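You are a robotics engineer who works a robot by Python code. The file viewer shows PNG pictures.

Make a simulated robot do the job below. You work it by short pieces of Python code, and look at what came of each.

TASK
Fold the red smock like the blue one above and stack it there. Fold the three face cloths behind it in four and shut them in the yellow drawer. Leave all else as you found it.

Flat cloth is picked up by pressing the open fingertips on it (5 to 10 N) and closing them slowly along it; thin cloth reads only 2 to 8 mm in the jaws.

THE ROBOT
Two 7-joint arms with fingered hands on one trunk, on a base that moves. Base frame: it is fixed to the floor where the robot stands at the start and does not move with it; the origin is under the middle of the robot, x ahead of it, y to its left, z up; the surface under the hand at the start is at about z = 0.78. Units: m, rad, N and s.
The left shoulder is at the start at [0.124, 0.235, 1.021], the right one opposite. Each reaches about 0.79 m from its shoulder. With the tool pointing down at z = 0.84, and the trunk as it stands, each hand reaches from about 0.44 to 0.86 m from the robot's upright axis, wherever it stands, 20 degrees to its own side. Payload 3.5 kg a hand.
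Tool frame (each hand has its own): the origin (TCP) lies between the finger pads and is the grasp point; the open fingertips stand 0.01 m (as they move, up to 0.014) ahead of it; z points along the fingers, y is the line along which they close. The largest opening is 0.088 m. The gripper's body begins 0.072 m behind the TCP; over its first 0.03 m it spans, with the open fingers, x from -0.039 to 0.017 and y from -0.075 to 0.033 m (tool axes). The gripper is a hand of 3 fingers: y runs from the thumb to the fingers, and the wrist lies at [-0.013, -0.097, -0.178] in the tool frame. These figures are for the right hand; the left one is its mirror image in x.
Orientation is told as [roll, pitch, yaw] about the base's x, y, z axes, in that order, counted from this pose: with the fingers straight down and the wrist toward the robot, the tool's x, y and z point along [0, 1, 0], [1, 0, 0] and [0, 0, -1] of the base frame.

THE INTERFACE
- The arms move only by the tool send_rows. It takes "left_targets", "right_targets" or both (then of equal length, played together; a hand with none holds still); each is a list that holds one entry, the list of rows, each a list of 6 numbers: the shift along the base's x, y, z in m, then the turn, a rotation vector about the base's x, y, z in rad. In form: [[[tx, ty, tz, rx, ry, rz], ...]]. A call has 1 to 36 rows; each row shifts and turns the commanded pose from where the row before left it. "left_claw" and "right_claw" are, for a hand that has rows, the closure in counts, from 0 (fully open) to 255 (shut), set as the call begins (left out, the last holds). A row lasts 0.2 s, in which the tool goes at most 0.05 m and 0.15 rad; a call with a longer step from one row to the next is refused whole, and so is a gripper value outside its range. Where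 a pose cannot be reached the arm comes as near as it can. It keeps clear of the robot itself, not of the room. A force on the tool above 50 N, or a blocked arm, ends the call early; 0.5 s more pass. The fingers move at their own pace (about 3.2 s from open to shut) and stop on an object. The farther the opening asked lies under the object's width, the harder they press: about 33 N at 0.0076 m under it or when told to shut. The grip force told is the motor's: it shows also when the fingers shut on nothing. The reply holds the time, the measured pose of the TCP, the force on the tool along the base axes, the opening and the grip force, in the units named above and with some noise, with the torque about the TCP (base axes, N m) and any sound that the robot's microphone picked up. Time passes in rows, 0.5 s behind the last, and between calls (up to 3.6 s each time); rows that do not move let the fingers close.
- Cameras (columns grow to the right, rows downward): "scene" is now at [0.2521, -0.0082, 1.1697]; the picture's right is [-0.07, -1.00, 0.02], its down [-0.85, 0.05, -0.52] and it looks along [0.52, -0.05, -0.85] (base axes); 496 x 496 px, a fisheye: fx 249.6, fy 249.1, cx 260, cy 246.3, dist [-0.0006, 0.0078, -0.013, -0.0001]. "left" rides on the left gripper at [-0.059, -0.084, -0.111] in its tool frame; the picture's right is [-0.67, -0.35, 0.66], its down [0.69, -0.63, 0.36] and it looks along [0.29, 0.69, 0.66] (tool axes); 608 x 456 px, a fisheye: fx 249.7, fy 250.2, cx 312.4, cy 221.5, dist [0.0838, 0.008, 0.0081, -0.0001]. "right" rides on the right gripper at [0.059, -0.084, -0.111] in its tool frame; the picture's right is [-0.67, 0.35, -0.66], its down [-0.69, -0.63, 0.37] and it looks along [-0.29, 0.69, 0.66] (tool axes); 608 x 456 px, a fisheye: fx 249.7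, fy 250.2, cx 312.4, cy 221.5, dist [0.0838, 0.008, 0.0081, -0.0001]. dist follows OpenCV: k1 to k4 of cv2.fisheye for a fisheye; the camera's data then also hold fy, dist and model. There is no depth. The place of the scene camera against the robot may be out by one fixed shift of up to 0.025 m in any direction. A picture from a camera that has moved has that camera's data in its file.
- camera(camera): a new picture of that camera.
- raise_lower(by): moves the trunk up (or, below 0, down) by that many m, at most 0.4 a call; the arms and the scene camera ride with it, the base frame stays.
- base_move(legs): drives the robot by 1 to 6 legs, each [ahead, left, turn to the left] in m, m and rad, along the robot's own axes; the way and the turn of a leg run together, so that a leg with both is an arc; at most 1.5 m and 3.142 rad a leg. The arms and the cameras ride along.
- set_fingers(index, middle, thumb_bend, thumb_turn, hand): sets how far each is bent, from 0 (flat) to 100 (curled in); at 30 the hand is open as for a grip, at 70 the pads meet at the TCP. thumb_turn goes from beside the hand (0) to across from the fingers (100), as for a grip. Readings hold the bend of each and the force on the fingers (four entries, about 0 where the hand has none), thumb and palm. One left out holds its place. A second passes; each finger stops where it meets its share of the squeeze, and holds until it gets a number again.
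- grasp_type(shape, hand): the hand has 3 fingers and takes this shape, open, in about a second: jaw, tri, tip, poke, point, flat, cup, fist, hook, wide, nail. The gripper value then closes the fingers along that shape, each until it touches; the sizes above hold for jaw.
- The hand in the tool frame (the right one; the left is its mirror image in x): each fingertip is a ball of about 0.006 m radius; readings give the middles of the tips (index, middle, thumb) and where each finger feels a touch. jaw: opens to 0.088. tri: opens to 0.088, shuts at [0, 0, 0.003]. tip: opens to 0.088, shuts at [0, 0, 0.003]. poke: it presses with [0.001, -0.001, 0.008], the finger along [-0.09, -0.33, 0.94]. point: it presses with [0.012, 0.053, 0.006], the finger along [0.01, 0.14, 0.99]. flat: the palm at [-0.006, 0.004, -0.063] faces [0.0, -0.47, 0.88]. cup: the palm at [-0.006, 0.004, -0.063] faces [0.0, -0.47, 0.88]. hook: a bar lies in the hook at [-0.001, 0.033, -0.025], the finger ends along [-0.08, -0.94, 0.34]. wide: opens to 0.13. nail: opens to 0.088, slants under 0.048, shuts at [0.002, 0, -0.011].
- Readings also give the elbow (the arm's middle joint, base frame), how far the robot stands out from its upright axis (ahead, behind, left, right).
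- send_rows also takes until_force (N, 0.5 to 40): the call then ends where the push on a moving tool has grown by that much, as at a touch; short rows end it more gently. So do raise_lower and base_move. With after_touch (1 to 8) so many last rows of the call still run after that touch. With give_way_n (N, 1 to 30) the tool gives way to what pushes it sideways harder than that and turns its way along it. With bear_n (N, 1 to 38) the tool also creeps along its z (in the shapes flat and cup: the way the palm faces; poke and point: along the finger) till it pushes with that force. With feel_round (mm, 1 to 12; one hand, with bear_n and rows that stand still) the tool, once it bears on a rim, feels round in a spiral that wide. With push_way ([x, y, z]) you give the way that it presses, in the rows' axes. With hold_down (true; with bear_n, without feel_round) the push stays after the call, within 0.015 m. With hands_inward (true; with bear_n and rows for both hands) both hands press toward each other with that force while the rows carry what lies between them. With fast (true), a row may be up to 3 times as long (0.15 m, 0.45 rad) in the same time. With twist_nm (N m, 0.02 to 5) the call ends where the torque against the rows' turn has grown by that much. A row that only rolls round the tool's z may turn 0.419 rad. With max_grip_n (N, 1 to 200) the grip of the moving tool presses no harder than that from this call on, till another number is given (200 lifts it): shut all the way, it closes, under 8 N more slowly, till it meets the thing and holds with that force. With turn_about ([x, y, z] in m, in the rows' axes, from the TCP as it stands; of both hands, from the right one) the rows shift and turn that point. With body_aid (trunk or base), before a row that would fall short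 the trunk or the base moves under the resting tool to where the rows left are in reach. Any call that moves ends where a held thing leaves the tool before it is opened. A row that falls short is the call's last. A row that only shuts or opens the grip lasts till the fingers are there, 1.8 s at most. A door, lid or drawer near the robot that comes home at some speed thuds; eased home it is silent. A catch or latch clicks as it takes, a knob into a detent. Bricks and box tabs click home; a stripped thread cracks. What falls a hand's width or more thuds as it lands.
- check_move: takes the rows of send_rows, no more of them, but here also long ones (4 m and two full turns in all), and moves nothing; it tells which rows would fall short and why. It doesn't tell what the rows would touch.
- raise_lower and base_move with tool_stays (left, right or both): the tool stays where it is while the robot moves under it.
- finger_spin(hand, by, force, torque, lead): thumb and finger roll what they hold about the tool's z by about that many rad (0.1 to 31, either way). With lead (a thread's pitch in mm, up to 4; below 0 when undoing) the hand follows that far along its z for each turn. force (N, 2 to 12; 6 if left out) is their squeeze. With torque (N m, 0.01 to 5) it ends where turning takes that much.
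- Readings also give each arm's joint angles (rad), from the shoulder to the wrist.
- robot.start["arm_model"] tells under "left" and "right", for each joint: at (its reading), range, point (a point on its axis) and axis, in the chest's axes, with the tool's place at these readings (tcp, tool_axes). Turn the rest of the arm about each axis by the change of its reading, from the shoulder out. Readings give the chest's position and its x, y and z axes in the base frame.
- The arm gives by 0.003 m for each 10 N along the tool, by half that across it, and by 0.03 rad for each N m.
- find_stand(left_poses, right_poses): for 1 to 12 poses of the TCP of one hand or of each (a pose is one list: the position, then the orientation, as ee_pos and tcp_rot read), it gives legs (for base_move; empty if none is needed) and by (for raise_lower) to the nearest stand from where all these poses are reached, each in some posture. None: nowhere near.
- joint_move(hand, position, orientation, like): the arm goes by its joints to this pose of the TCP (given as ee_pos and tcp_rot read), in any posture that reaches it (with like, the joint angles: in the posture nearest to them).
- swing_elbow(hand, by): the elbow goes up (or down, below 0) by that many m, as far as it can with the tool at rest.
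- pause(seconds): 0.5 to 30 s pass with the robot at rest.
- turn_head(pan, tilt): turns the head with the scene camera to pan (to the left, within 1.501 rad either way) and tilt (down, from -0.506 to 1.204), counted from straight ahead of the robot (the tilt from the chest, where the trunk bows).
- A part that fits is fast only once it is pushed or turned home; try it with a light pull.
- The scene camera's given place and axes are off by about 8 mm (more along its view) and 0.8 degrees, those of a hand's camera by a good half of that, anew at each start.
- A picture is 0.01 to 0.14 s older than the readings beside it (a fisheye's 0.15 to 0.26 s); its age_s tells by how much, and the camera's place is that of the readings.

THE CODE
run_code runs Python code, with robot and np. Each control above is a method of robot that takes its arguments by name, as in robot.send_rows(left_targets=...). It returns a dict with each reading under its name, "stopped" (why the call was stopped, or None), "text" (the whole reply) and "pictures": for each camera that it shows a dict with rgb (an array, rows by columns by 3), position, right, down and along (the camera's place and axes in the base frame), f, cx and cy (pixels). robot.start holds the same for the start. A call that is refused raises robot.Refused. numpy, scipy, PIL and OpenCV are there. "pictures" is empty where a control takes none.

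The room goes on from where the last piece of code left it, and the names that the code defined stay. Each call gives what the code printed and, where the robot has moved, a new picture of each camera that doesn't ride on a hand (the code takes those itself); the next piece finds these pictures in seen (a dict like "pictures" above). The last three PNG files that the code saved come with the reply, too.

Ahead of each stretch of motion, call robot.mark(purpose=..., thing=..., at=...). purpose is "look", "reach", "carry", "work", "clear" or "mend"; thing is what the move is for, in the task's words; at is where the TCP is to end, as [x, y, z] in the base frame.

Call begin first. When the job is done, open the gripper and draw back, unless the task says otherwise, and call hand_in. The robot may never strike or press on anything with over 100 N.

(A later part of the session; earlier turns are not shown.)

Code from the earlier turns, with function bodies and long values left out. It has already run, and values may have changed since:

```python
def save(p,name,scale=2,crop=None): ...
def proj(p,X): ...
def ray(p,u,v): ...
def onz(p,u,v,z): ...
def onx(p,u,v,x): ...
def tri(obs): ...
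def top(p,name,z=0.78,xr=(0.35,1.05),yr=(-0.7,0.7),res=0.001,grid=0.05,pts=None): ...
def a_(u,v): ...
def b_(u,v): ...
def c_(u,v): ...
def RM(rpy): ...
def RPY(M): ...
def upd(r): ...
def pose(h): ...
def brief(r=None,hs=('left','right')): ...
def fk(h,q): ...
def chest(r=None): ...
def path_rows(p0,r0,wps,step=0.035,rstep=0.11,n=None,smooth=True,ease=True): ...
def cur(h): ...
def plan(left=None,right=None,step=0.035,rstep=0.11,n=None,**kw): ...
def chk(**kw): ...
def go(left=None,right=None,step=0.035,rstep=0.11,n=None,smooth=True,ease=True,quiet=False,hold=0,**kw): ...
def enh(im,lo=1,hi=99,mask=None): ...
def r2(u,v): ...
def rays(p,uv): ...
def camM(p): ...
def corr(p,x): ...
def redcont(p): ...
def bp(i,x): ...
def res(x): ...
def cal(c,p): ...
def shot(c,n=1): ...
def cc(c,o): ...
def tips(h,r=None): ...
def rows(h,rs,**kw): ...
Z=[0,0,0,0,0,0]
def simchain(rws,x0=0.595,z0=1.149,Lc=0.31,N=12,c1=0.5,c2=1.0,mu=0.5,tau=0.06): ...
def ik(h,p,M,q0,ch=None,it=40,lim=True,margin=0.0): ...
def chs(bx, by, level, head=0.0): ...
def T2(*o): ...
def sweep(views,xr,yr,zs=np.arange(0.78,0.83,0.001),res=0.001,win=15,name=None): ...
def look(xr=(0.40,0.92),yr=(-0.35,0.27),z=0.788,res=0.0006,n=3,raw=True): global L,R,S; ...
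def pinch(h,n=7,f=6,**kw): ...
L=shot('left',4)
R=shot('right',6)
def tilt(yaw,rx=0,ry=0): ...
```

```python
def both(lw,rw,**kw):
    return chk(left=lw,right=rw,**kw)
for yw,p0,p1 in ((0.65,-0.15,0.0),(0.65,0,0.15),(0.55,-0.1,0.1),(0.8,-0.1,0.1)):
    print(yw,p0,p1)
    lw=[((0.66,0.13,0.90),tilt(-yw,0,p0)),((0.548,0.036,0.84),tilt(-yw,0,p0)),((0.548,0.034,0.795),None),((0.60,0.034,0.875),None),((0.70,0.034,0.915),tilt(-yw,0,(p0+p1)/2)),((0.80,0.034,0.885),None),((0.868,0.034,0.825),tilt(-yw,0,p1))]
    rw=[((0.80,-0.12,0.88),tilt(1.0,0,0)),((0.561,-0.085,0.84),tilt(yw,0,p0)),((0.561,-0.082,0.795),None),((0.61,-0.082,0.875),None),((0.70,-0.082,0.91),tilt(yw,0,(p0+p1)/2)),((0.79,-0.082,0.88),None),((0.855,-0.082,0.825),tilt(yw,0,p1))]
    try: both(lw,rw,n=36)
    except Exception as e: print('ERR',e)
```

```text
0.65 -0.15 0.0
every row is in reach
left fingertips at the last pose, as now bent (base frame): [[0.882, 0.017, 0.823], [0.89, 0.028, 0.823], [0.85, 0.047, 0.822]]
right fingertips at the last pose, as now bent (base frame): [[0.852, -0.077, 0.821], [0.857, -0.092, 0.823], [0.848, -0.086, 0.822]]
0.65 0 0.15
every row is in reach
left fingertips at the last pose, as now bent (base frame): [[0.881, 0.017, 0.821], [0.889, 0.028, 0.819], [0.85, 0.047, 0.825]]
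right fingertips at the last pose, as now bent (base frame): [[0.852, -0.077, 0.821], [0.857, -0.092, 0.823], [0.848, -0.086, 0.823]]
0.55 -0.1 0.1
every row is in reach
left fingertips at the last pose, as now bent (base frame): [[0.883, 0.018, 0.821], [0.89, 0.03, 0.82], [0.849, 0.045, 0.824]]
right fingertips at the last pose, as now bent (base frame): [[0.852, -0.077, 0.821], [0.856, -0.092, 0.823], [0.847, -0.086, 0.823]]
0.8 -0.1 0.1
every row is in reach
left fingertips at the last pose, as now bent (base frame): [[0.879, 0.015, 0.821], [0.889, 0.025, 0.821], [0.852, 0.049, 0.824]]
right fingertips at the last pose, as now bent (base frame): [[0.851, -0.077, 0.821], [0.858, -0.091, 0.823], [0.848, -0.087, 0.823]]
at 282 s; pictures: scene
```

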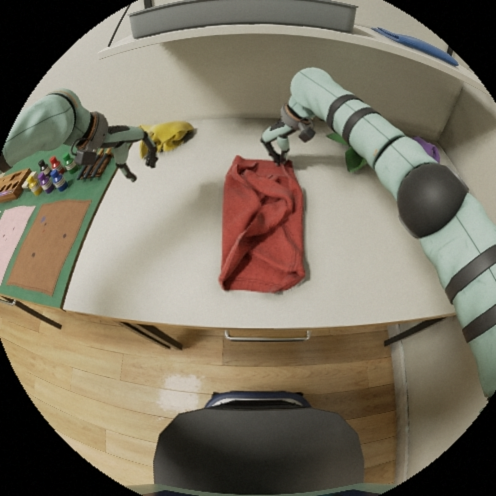

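```python
robot.mark(purpose='clear',thing='red smock, right hem corner',at=[0.843,-0.066,0.85])
rows('right',[Z]*3,right_claw=165)
robot.mark(purpose='reach',thing='red smock, shoulders',at=[0.548,0.038,0.845])
go(left=[((0.69,0.17,0.90),tilt(-0.62,0,-0.03)),((0.60,0.085,0.885),tilt(-0.65,0,-0.1)),((0.548,0.038,0.845),tilt(-0.65,0,-0.12))],
   right=[((0.84,-0.062,0.855),tilt(1.1,-0.15)),((0.72,-0.09,0.895),tilt(0.85,0,-0.05)),((0.561,-0.088,0.845),tilt(0.65,0,-0.12))],step=0.035,left_claw=150,right_claw=150)
look((0.46,0.96),(-0.25,0.25),0.79,0.0006,4,True)
```

```text
t 284.4 stopped None base [0.1285, -0.0112, -0.001] trunk [-0.128, 0.327]
  right [0.8421, -0.0677, 0.8082] [-0.105, 0.223, 1.135] F [2.9, 1.2, -0.3] w 0.0306 g 0.0 ff [0.0, 0.1, 0.0, 0.0, 0.0, 0.0] elb [0.541, -0.222, 1.002] q [1.656, 0.332, -0.798, 0.541, 1.696, -1.484, -0.311]
  > left_mean force: [-0.96, 0.45, -0.77]
  > right_mean force: [1.77, -0.15, -1.04]
  > right joints allow a turn about the tool's z of: [1.92, 0.0]
t 287.7 stopped None base [0.1285, -0.0112, -0.001] trunk [-0.128, 0.327]
  left [0.5481, 0.0371, 0.8459] [0.077, -0.092, -0.651] F [-1.1, -2.3, -2.2] w 0.0348 g 0.1 ff [0.0, 0.0, 0.0, 0.0, 0.0, 0.0] elb [0.502, 0.375, 1.101] q [1.859, 1.044, -1.588, 2.498, 1.103, -1.388, 1.854]
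  right [0.5607, -0.0881, 0.8451] [-0.075, -0.093, 0.658] F [0.8, 0.4, 0.4] w 0.0342 g 0.1 ff [0.0, 0.0, 0.0, 0.1, 0.0, 0.1] elb [0.459, -0.438, 0.961] q [1.208, 1.002, -0.902, 2.478, 1.274, -1.695, 1.461]
  > left joints allow a turn about the tool's z of: [0.698, -0.698]
  > right joints allow a turn about the tool's z of: [0.698, -5.236]
at 288 s; pictures: scene, a.png, left.png, right.png
```

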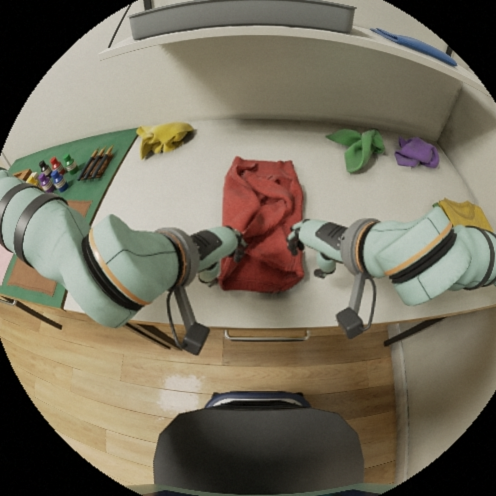

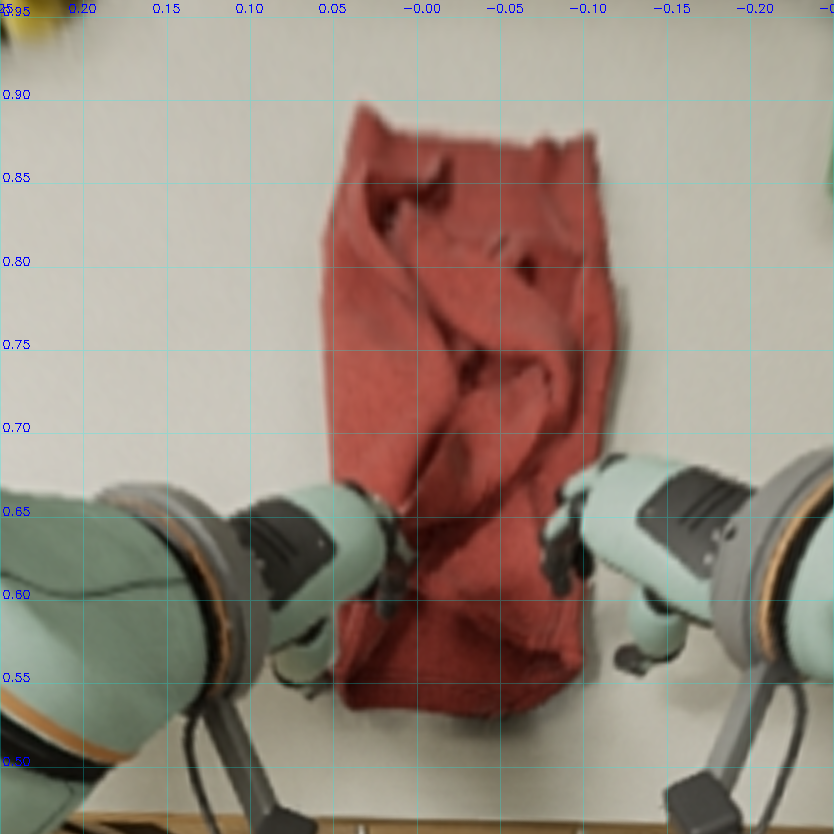

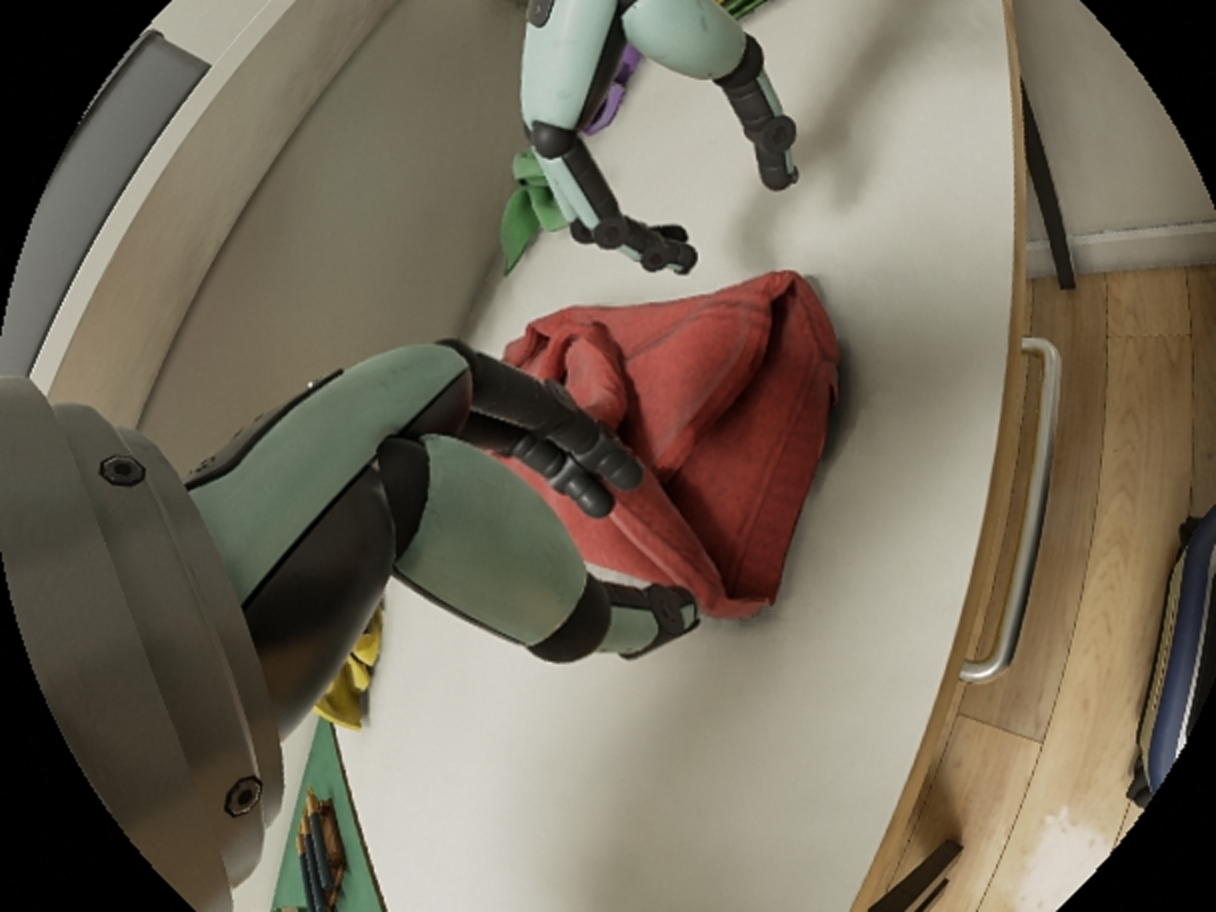

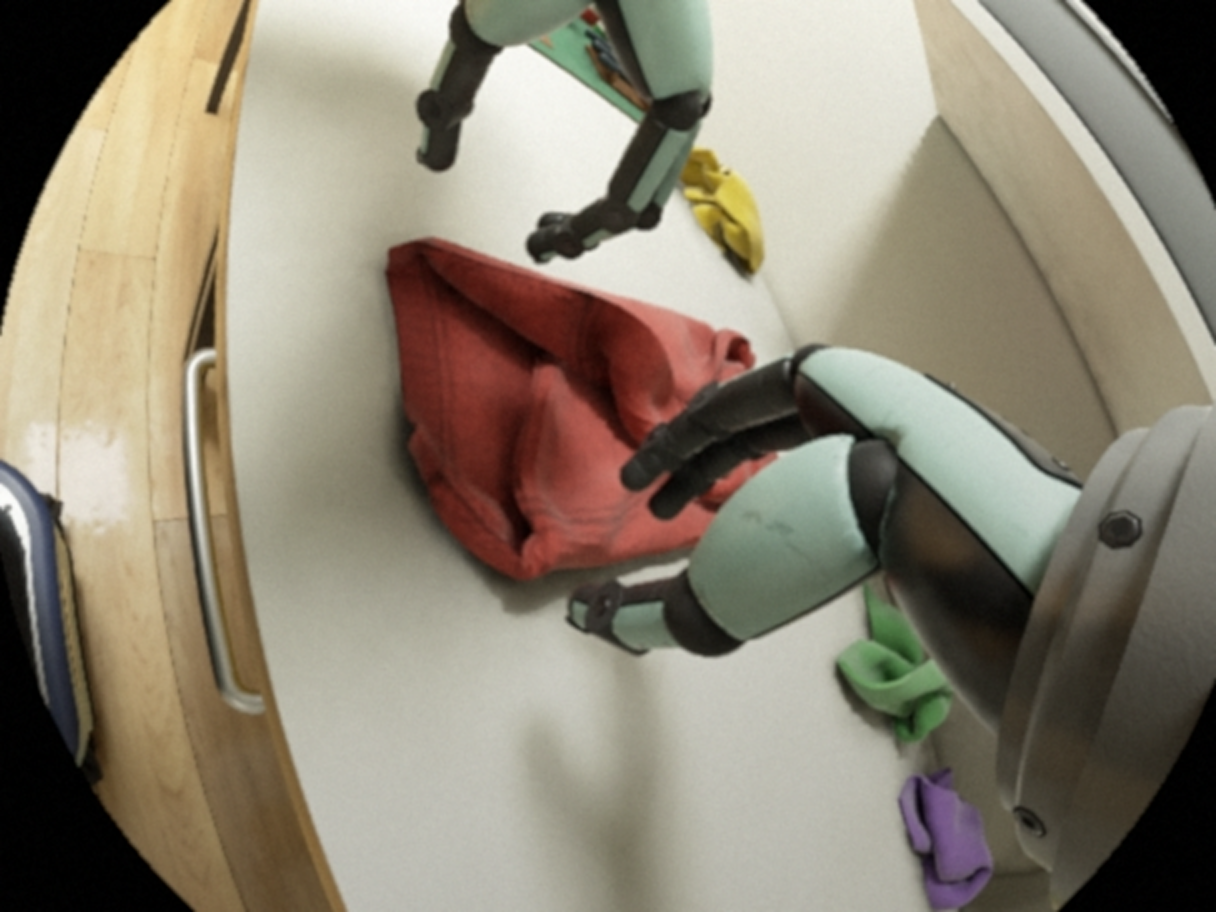

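```python
print('right shoulder corner',T2((L,790,272,2),(R,525,578,2)))
print('left collar corner',T2((L,773,602,2),(R,389,250,2)))
print('left fold corner',T2((L,712,612,2),(R,432,238,2)))
print('collar right end',T2((L,836,365,2),(R,411,450,2)))
top(L,'left.png',z=0.792,xr=(0.50,0.66),yr=(-0.14,0.09),res=0.00025,grid=0.02)
top(R,'right.png',z=0.792,xr=(0.50,0.66),yr=(-0.14,0.09),res=0.00025,grid=0.02)
print(tips('left'),tips('right'))
```

```text
right shoulder corner (array([ 0.557 , -0.0967,  0.8032]), array([0.0007, 0.0007]))
left collar corner (array([0.5313, 0.0395, 0.7991]), array([0.0038, 0.0038]))
left fold corner (array([0.553 , 0.05  , 0.8013]), array([0.0032, 0.0032]))
collar right end (array([ 0.5243, -0.0472,  0.8044]), array([0.0013, 0.0013]))
[[0.56456285 0.01837008 0.84434936]
 [0.57311946 0.03005482 0.84514382]
 [0.52975809 0.05293404 0.84136599]] [[ 0.5765188  -0.06961347  0.84382576]
 [ 0.58490125 -0.08085782  0.84536486]
 [ 0.54220421 -0.10258198  0.83959654]]
at 288 s; pictures: left.png, right.png
```

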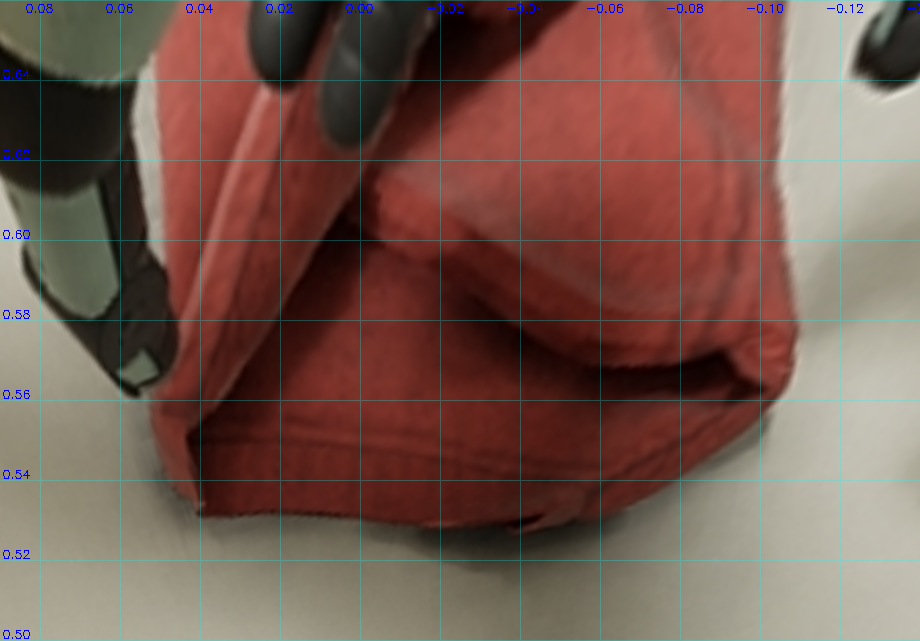

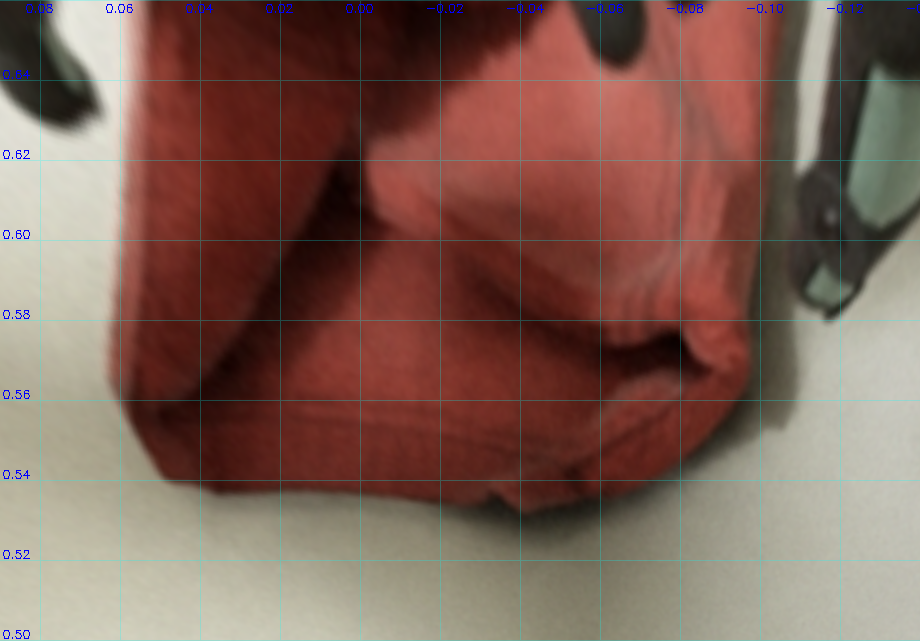

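```python
robot.mark(purpose='reach',thing='red smock, shoulders',at=[0.551,0.036,0.797])
go(left=[((0.551,0.036,0.797),None)],right=[((0.556,-0.081,0.797),None)],step=0.018)
pinch('both')
robot.mark(purpose='work',thing='red smock, half fold',at=[0.70,0.036,0.925])
go(left=[((0.56,0.037,0.83),None),((0.61,0.038,0.89),tilt(-0.65,0,-0.08)),((0.70,0.038,0.925),tilt(-0.65,0,0.0))],
   right=[((0.565,-0.082,0.83),None),((0.612,-0.084,0.89),tilt(0.65,0,-0.08)),((0.70,-0.084,0.923),tilt(0.65,0,0.0))],step=0.025)
look((0.46,0.96),(-0.25,0.25),0.79,0.0006,4,True)
```

```text
t 289.1 stopped None base [0.1285, -0.0112, -0.001] trunk [-0.128, 0.327]
  left [0.5506, 0.0364, 0.7966] [0.077, -0.094, -0.653] F [0.0, 0.8, -2.1] w 0.0348 g 0.1 ff [0.1, 0.0, 0.0, 0.1, 0.0, 0.1] elb [0.5091, 0.372, 1.058] q [1.71, 0.983, -1.635, 2.445, 0.922, -1.396, 1.869]
  right [0.556, -0.0806, 0.7971] [-0.075, -0.094, 0.658] F [2.2, 0.0, 1.1] w 0.0342 g 0.1 ff [0.0, 0.1, 0.0, 0.1, 0.0, 0.0] elb [0.447, -0.432, 0.922] q [1.086, 0.935, -0.977, 2.443, 1.068, -1.653, 1.426]
  > left joints allow a turn about the tool's z of: [0.873, -0.698]
  > right joints allow a turn about the tool's z of: [0.698, -5.236]
t 293.8 stopped None base [0.1286, -0.0112, -0.001] trunk [-0.128, 0.327]
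  left [0.5512, 0.0355, 0.7906] [0.079, -0.096, -0.653] F [1.3, -1.0, 5.6] w 0.0 g 33.6 ff [0.0, 0.0, 0.0, 0.1, 0.1, 0.1] elb [0.51, 0.371, 1.051] q [1.689, 0.974, -1.639, 2.433, 0.899, -1.395, 1.866]
  right [0.5567, -0.0805, 0.7928] [-0.075, -0.098, 0.658] F [3.1, 2.1, 6.6] w 0.0 g 32.6 ff [0.0, 0.0, 0.0, 0.0, 0.1, 0.0] elb [0.444, -0.432, 0.918] q [1.072, 0.93, -0.983, 2.435, 1.044, -1.637, 1.412]
  > left_mean force: [0.42, -0.33, 4.79]
  > right_mean force: [3.21, 1.48, 6.7]
  > left joints allow a turn about the tool's z of: [0.873, -0.698]
  > right joints allow a turn about the tool's z of: [0.698, -5.236]
t 296.2 stopped None base [0.1285, -0.0112, -0.001] trunk [-0.128, 0.327]
  left [0.7004, 0.0382, 0.9223] [0.0, 0.0, -0.651] F [-0.6, -1.5, -0.5] w 0.0 g 32.8 ff [0.0, 0.0, 0.1, 0.0, 0.0, 0.1] elb [0.5, 0.364, 1.136] q [1.991, 1.038, -1.503, 1.85, 1.691, -1.063, 1.023]
  right [0.7002, -0.0839, 0.9211] [0.007, 0.007, 0.649] F [-0.7, 1.8, -1.4] w 0.0 g 32.7 ff [0.0, 0.0, 0.0, 0.0, 0.0, 0.0] elb [0.502, -0.395, 1.013] q [1.484, 0.908, -0.812, 1.845, 1.672, -1.599, 1.012]
  > left joints allow a turn about the tool's z of: [1.745, -2.094]
  > right joints allow a turn about the tool's z of: [2.094, -1.745]
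at 296 s; pictures: scene, a.png, left.png, right.png
```

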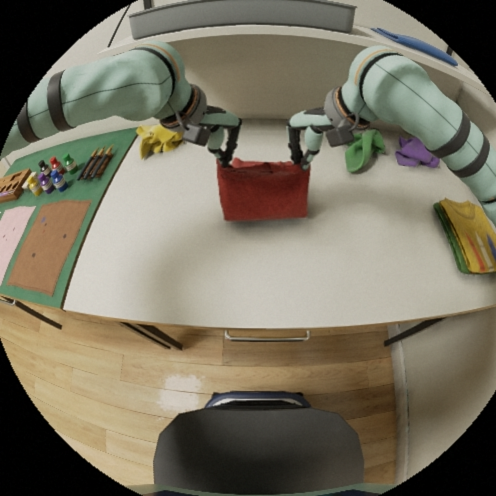

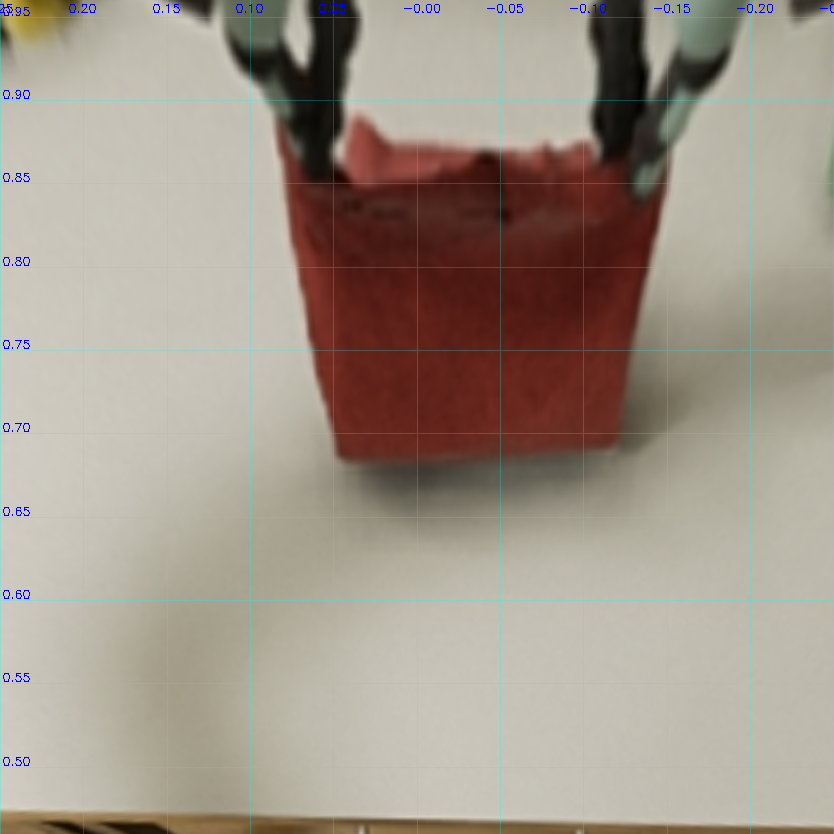

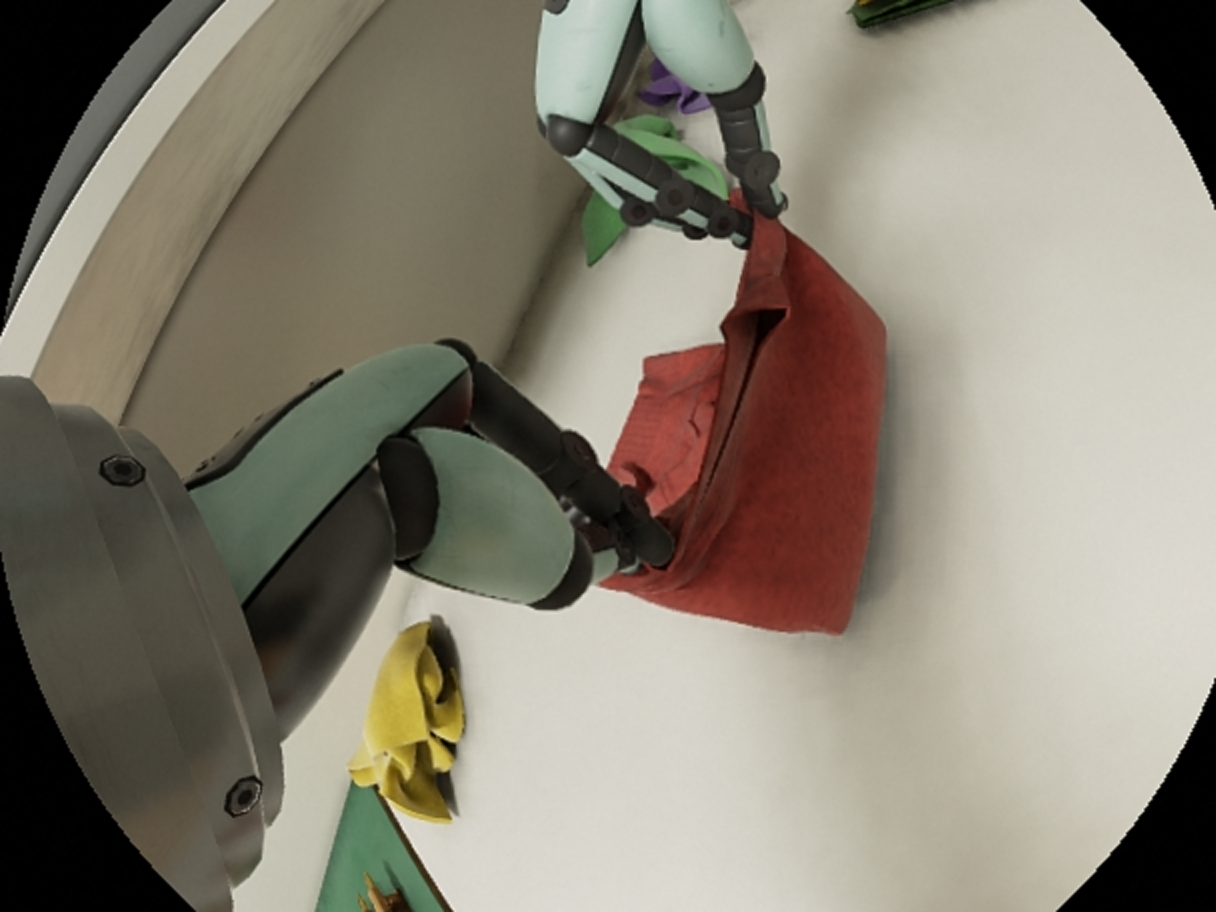

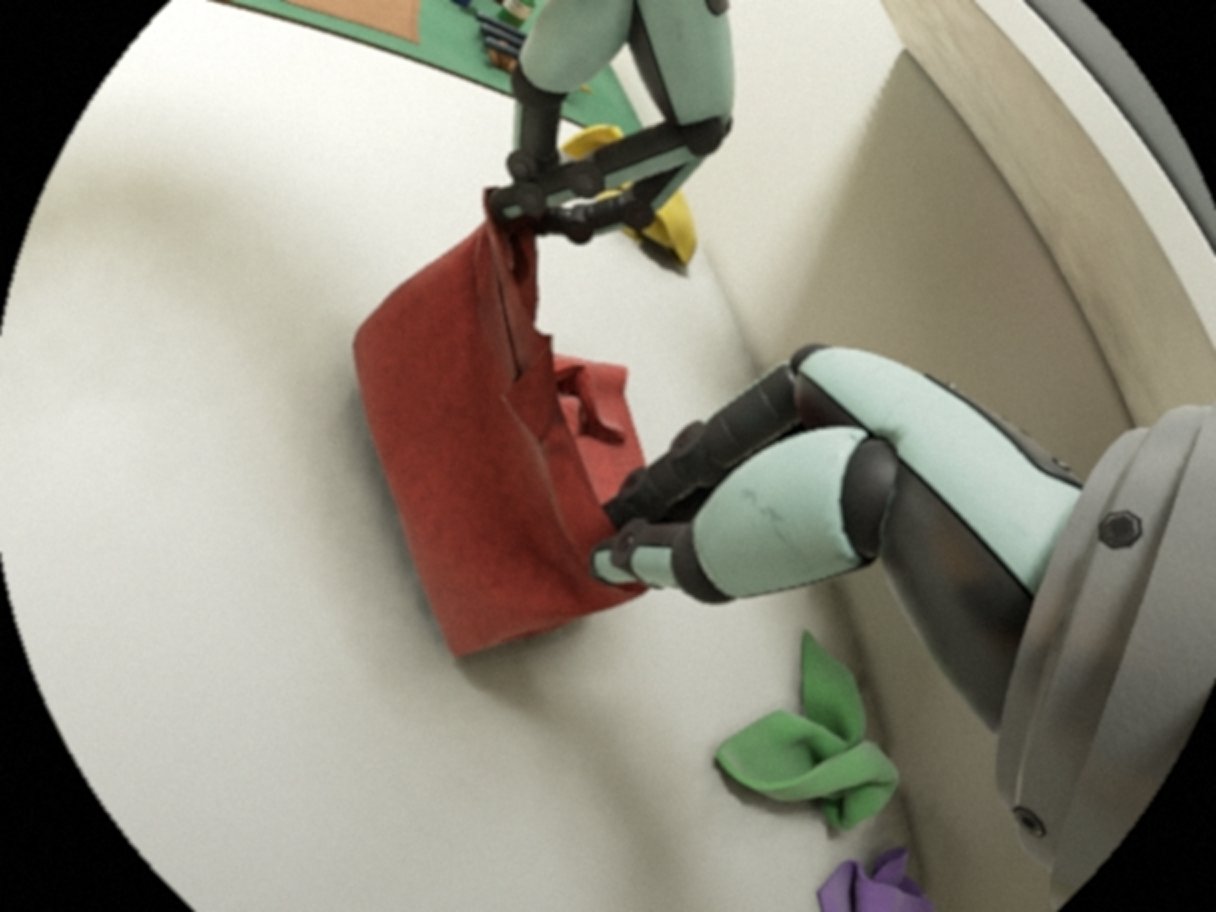

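```python
robot.mark(purpose='work',thing='red smock, half fold',at=[0.862,0.036,0.822])
go(left=[((0.77,0.037,0.91),tilt(-0.65,0,0.06)),((0.83,0.036,0.868),tilt(-0.65,0,0.12)),((0.862,0.035,0.824),tilt(-0.65,0,0.15))],
   right=[((0.768,-0.085,0.908),tilt(0.65,0,0.06)),((0.826,-0.086,0.866),tilt(0.65,0,0.12)),((0.856,-0.087,0.822),tilt(0.65,0,0.15))],step=0.022)
look((0.56,0.96),(-0.22,0.18),0.80,0.0005,4,True)
```

```text
t 299.2 stopped None base [0.1285, -0.0112, -0.001] trunk [-0.128, 0.327]
  left [0.8648, 0.0347, 0.8234] [-0.094, 0.117, -0.655] F [-1.3, -1.6, -1.9] w 0.0 g 33.1 ff [0.0, 0.0, 0.0, 0.0, 0.0, 0.1] elb [0.547, 0.202, 1.031] q [1.775, 0.398, -1.295, 0.476, 2.093, -1.183, 0.091]
  right [0.8574, -0.0861, 0.8218] [0.087, 0.12, 0.655] F [1.0, 2.1, 2.8] w 0.0 g 32.8 ff [0.0, 0.0, 0.1, 0.0, 0.1, 0.0] elb [0.541, -0.255, 0.998] q [1.609, 0.429, -0.782, 0.642, 1.653, -1.381, 0.188]
  > left joints allow a turn about the tool's z of: [0.0, -1.047]
  > right joints allow a turn about the tool's z of: [1.222, -0.175]
at 299 s; pictures: scene, a.png, left.png, right.png
```

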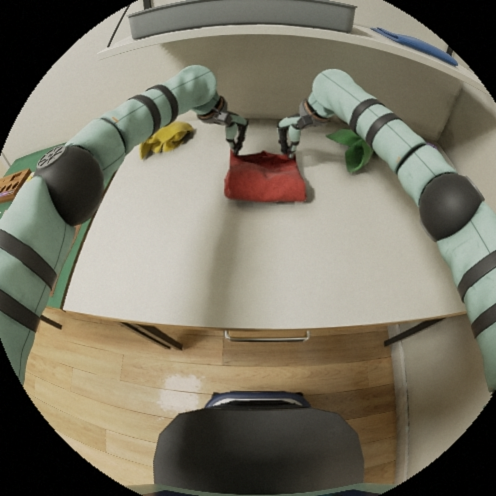

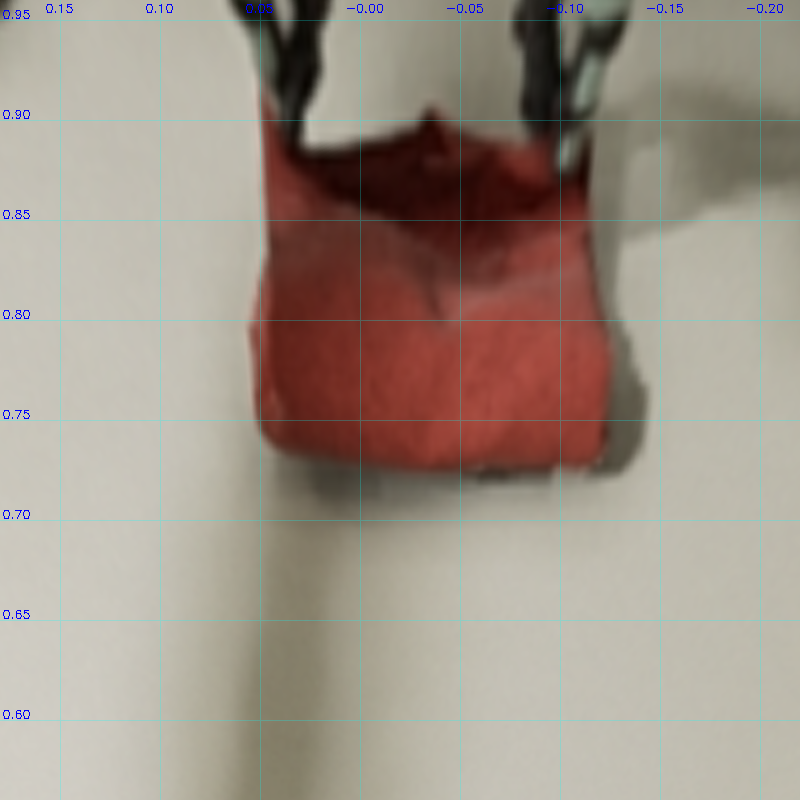

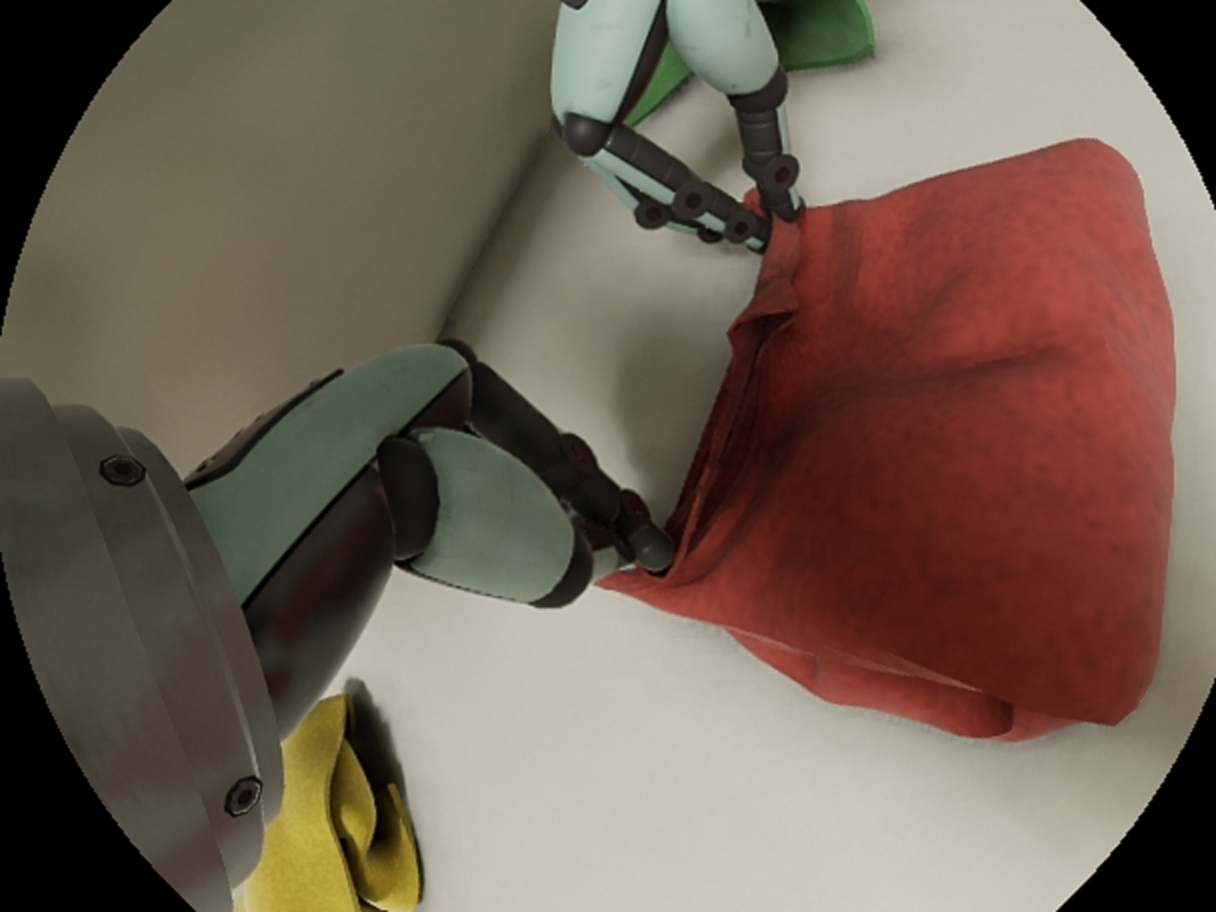

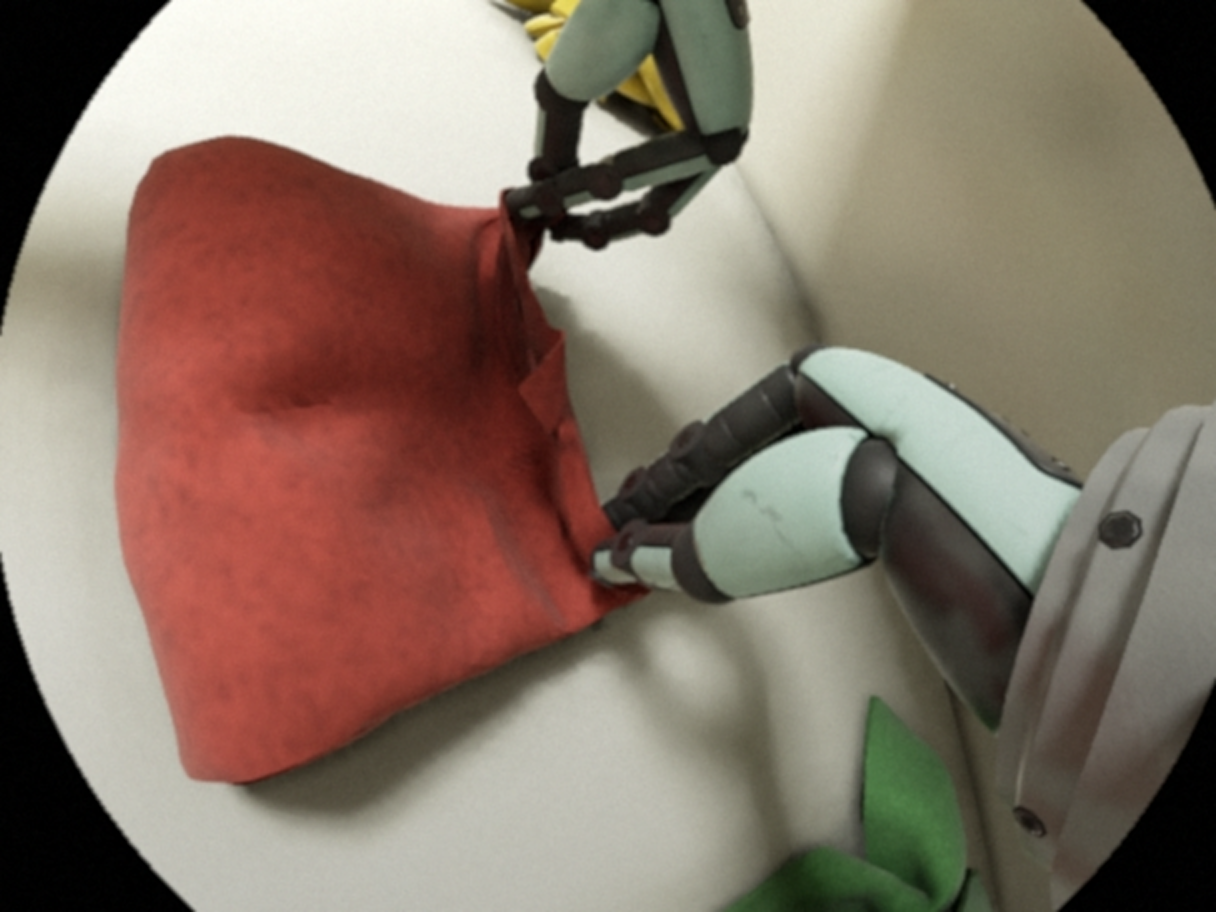

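```python
lw=[((0.885,0.033,0.826),tilt(-0.65,0,-0.05)),((0.905,0.035,0.832),tilt(-0.65,0,-0.25)),((0.90,0.06,0.875),tilt(-0.7,0,-0.25)),((0.82,0.11,0.895),tilt(-1.0,0,-0.05))]
rw=[((0.88,-0.085,0.824),tilt(0.65,0,-0.05)),((0.902,-0.087,0.830),tilt(0.65,0,-0.25)),((0.897,-0.115,0.875),tilt(0.7,0,-0.25)),((0.82,-0.18,0.895),tilt(1.0,0,-0.05))]
t=chk(left=lw,right=rw,step=0.02)
if 'every row is in reach' in t:
    robot.mark(purpose='clear',thing='red smock, collar',at=[0.82,0.11,0.895])
    rows('both',[Z]*3,left_claw=165,right_claw=165)
    brief()
    
```

```text
every row is in reach
left fingertips at the last pose, as now bent (base frame): [[0.81, 0.116, 0.896], [0.831, 0.108, 0.891], [0.822, 0.114, 0.896]]
right fingertips at the last pose, as now bent (base frame): [[0.817, -0.175, 0.891], [0.829, -0.182, 0.891], [0.814, -0.188, 0.892]]
t 301.4 stopped None base [0.1285, -0.0112, -0.001] trunk [-0.128, 0.327]
  left [0.865, 0.0349, 0.8233] [-0.092, 0.117, -0.654] F [-1.7, 0.6, -1.8] w 0.0332 g 0.1 ff [0.0, 0.0, 0.0, 0.1, 0.1, 0.1] elb [0.547, 0.203, 1.032] q [1.775, 0.4, -1.295, 0.48, 2.091, -1.182, 0.091]
  right [0.8555, -0.0879, 0.8218] [0.085, 0.12, 0.655] F [2.2, 1.0, 0.8] w 0.0328 g 0.1 ff [0.0, 0.0, 0.0, 0.0, 0.0, 0.1] elb [0.54, -0.26, 0.996] q [1.599, 0.443, -0.784, 0.679, 1.651, -1.388, 0.209]
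  > left_mean force: [-1.67, 0.08, -1.78]
  > right_mean force: [1.81, 0.41, 2.33]
  > left joints allow a turn about the tool's z of: [0.0, -1.047]
  > right joints allow a turn about the tool's z of: [1.222, -0.175]
t 301.4 stopped None base [0.1285, -0.0112, -0.001] trunk [-0.128, 0.327]
  left [0.865, 0.0349, 0.8233] [-0.092, 0.117, -0.654] F [-1.7, 0.6, -1.8] w 0.0332 g 0.1 ff [0.0, 0.0, 0.0, 0.1, 0.1, 0.1] elb [0.547, 0.203, 1.032] q [1.775, 0.4, -1.295, 0.48, 2.091, -1.182, 0.091]
  right [0.8555, -0.0879, 0.8218] [0.085, 0.12, 0.655] F [2.2, 1.0, 0.8] w 0.0328 g 0.1 ff [0.0, 0.0, 0.0, 0.0, 0.0, 0.1] elb [0.54, -0.26, 0.996] q [1.599, 0.443, -0.784, 0.679, 1.651, -1.388, 0.209]
  > left_mean force: [-1.67, 0.08, -1.78]
  > right_mean force: [1.81, 0.41, 2.33]
  > left joints allow a turn about the tool's z of: [0.0, -1.047]
  > right joints allow a turn about the tool's z of: [1.222, -0.175]
at 301 s; pictures: scene
```

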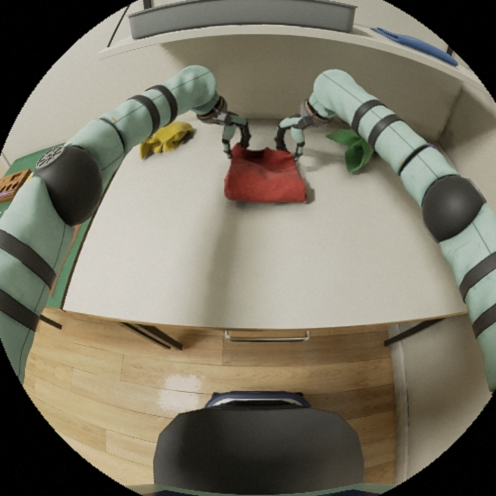

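```python
look((0.56,0.96),(-0.22,0.18),0.80,0.0005,4,True);print(tips('left'),tips('right'))
```

```text
[[0.87874784 0.0177991  0.81875069]
 [0.88696925 0.02851419 0.81709087]
 [0.84760583 0.04836656 0.82375226]] [[ 0.86985908 -0.07056925  0.8158425 ]
 [ 0.87805086 -0.08117701  0.81529461]
 [ 0.83778872 -0.10213772  0.82217128]]
at 301 s; pictures: a.png, left.png, right.png
```

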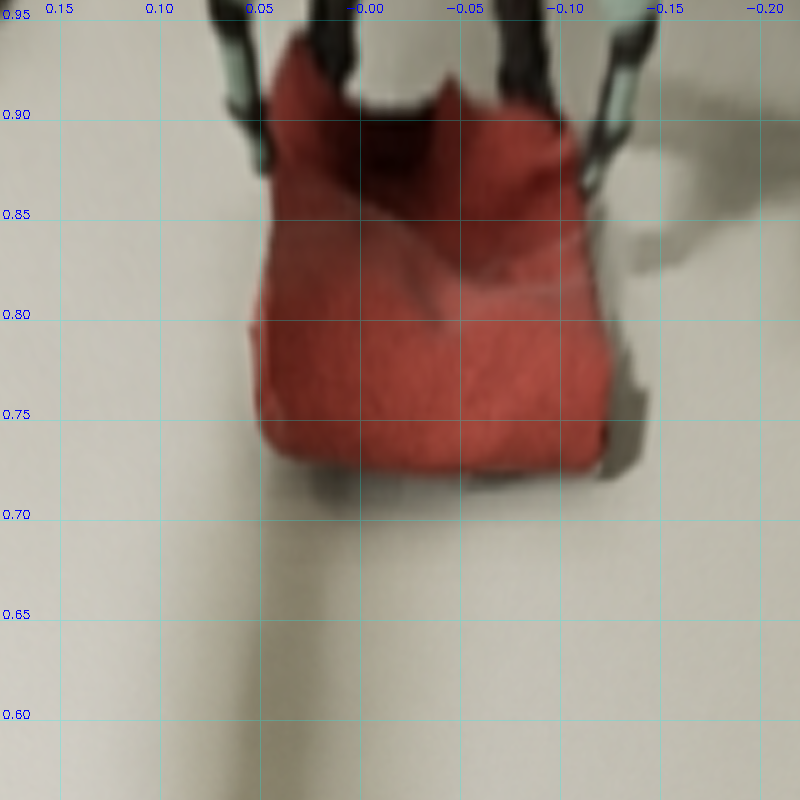

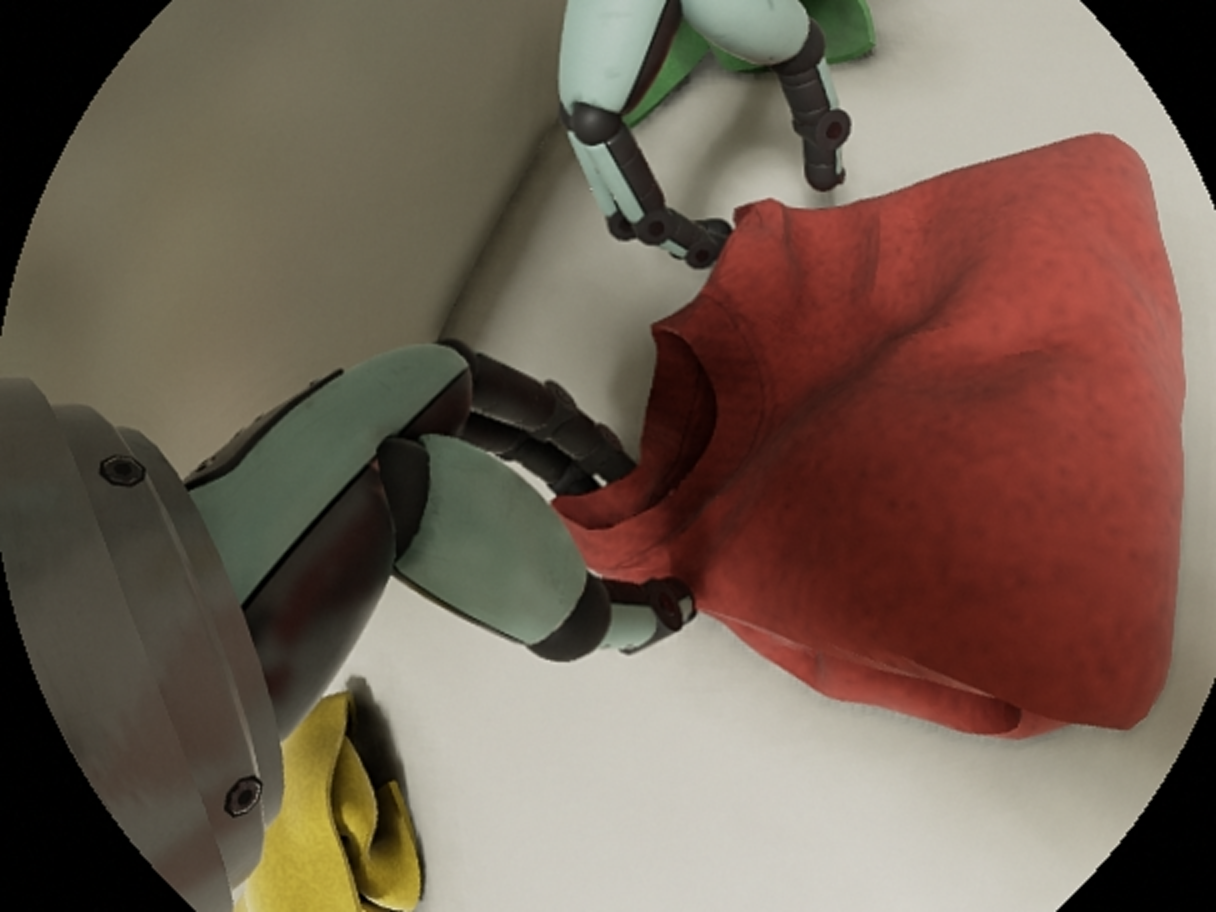

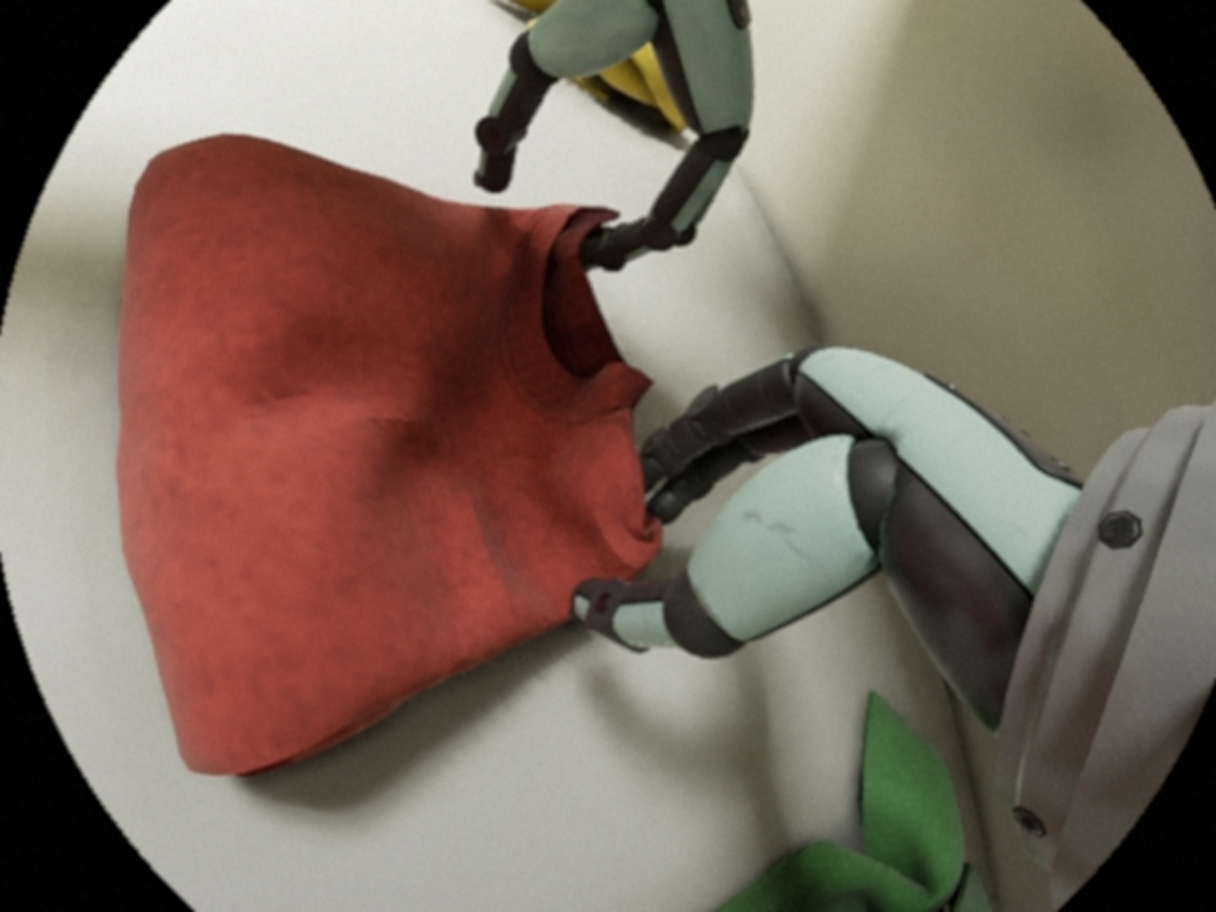

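```python
robot.mark(purpose='clear',thing='red smock, collar',at=[0.81,0.10,0.885])
lw=[((0.89,0.034,0.826),tilt(-0.65,0,-0.05)),((0.915,0.04,0.835),tilt(-0.65,0,-0.28)),((0.90,0.07,0.88),tilt(-0.75,0,-0.25)),((0.81,0.10,0.885),tilt(-1.2,0,0))]
rw=[((0.883,-0.087,0.824),tilt(0.65,0,-0.05)),((0.908,-0.093,0.833),tilt(0.65,0,-0.28)),((0.895,-0.125,0.88),tilt(0.75,0,-0.25)),((0.81,-0.17,0.885),tilt(1.2,0,0))]
t=chk(left=lw,right=rw,step=0.022)
if 'every row is in reach' in t:
    go(left=lw,right=rw,step=0.022)
    look((0.62,0.98),(-0.22,0.16),0.80,0.0005,4,True)
```

```text
every row is in reach
left fingertips at the last pose, as now bent (base frame): [[0.81, 0.079, 0.883], [0.823, 0.084, 0.883], [0.799, 0.121, 0.884]]
right fingertips at the last pose, as now bent (base frame): [[0.814, -0.147, 0.882], [0.827, -0.152, 0.882], [0.802, -0.19, 0.883]]
t 305.0 stopped None base [0.1285, -0.0112, -0.001] trunk [-0.128, 0.327]
  left [0.8073, 0.1011, 0.8862] [0.0, 0.005, -1.199] F [1.1, -0.9, -1.6] w 0.033 g 0.1 ff [0.0, 0.0, 0.1, 0.0, 0.1, 0.1] elb [0.527, 0.334, 1.06] q [1.728, 0.85, -1.243, 1.077, 2.337, -1.265, -0.335]
  right [0.81, -0.1696, 0.8848] [-0.003, -0.003, 1.203] F [3.3, 0.0, 0.3] w 0.0328 g 0.0 ff [0.1, 0.0, 0.0, 0.0, 0.1, 0.1] elb [0.518, -0.359, 0.998] q [1.484, 0.756, -0.665, 1.025, 2.072, -1.639, -0.255]
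  > left joints allow a turn about the tool's z of: [0.524, -2.618]
  > right joints allow a turn about the tool's z of: [2.793, -0.349]
at 305 s; pictures: scene, a.png, left.png, right.png
```

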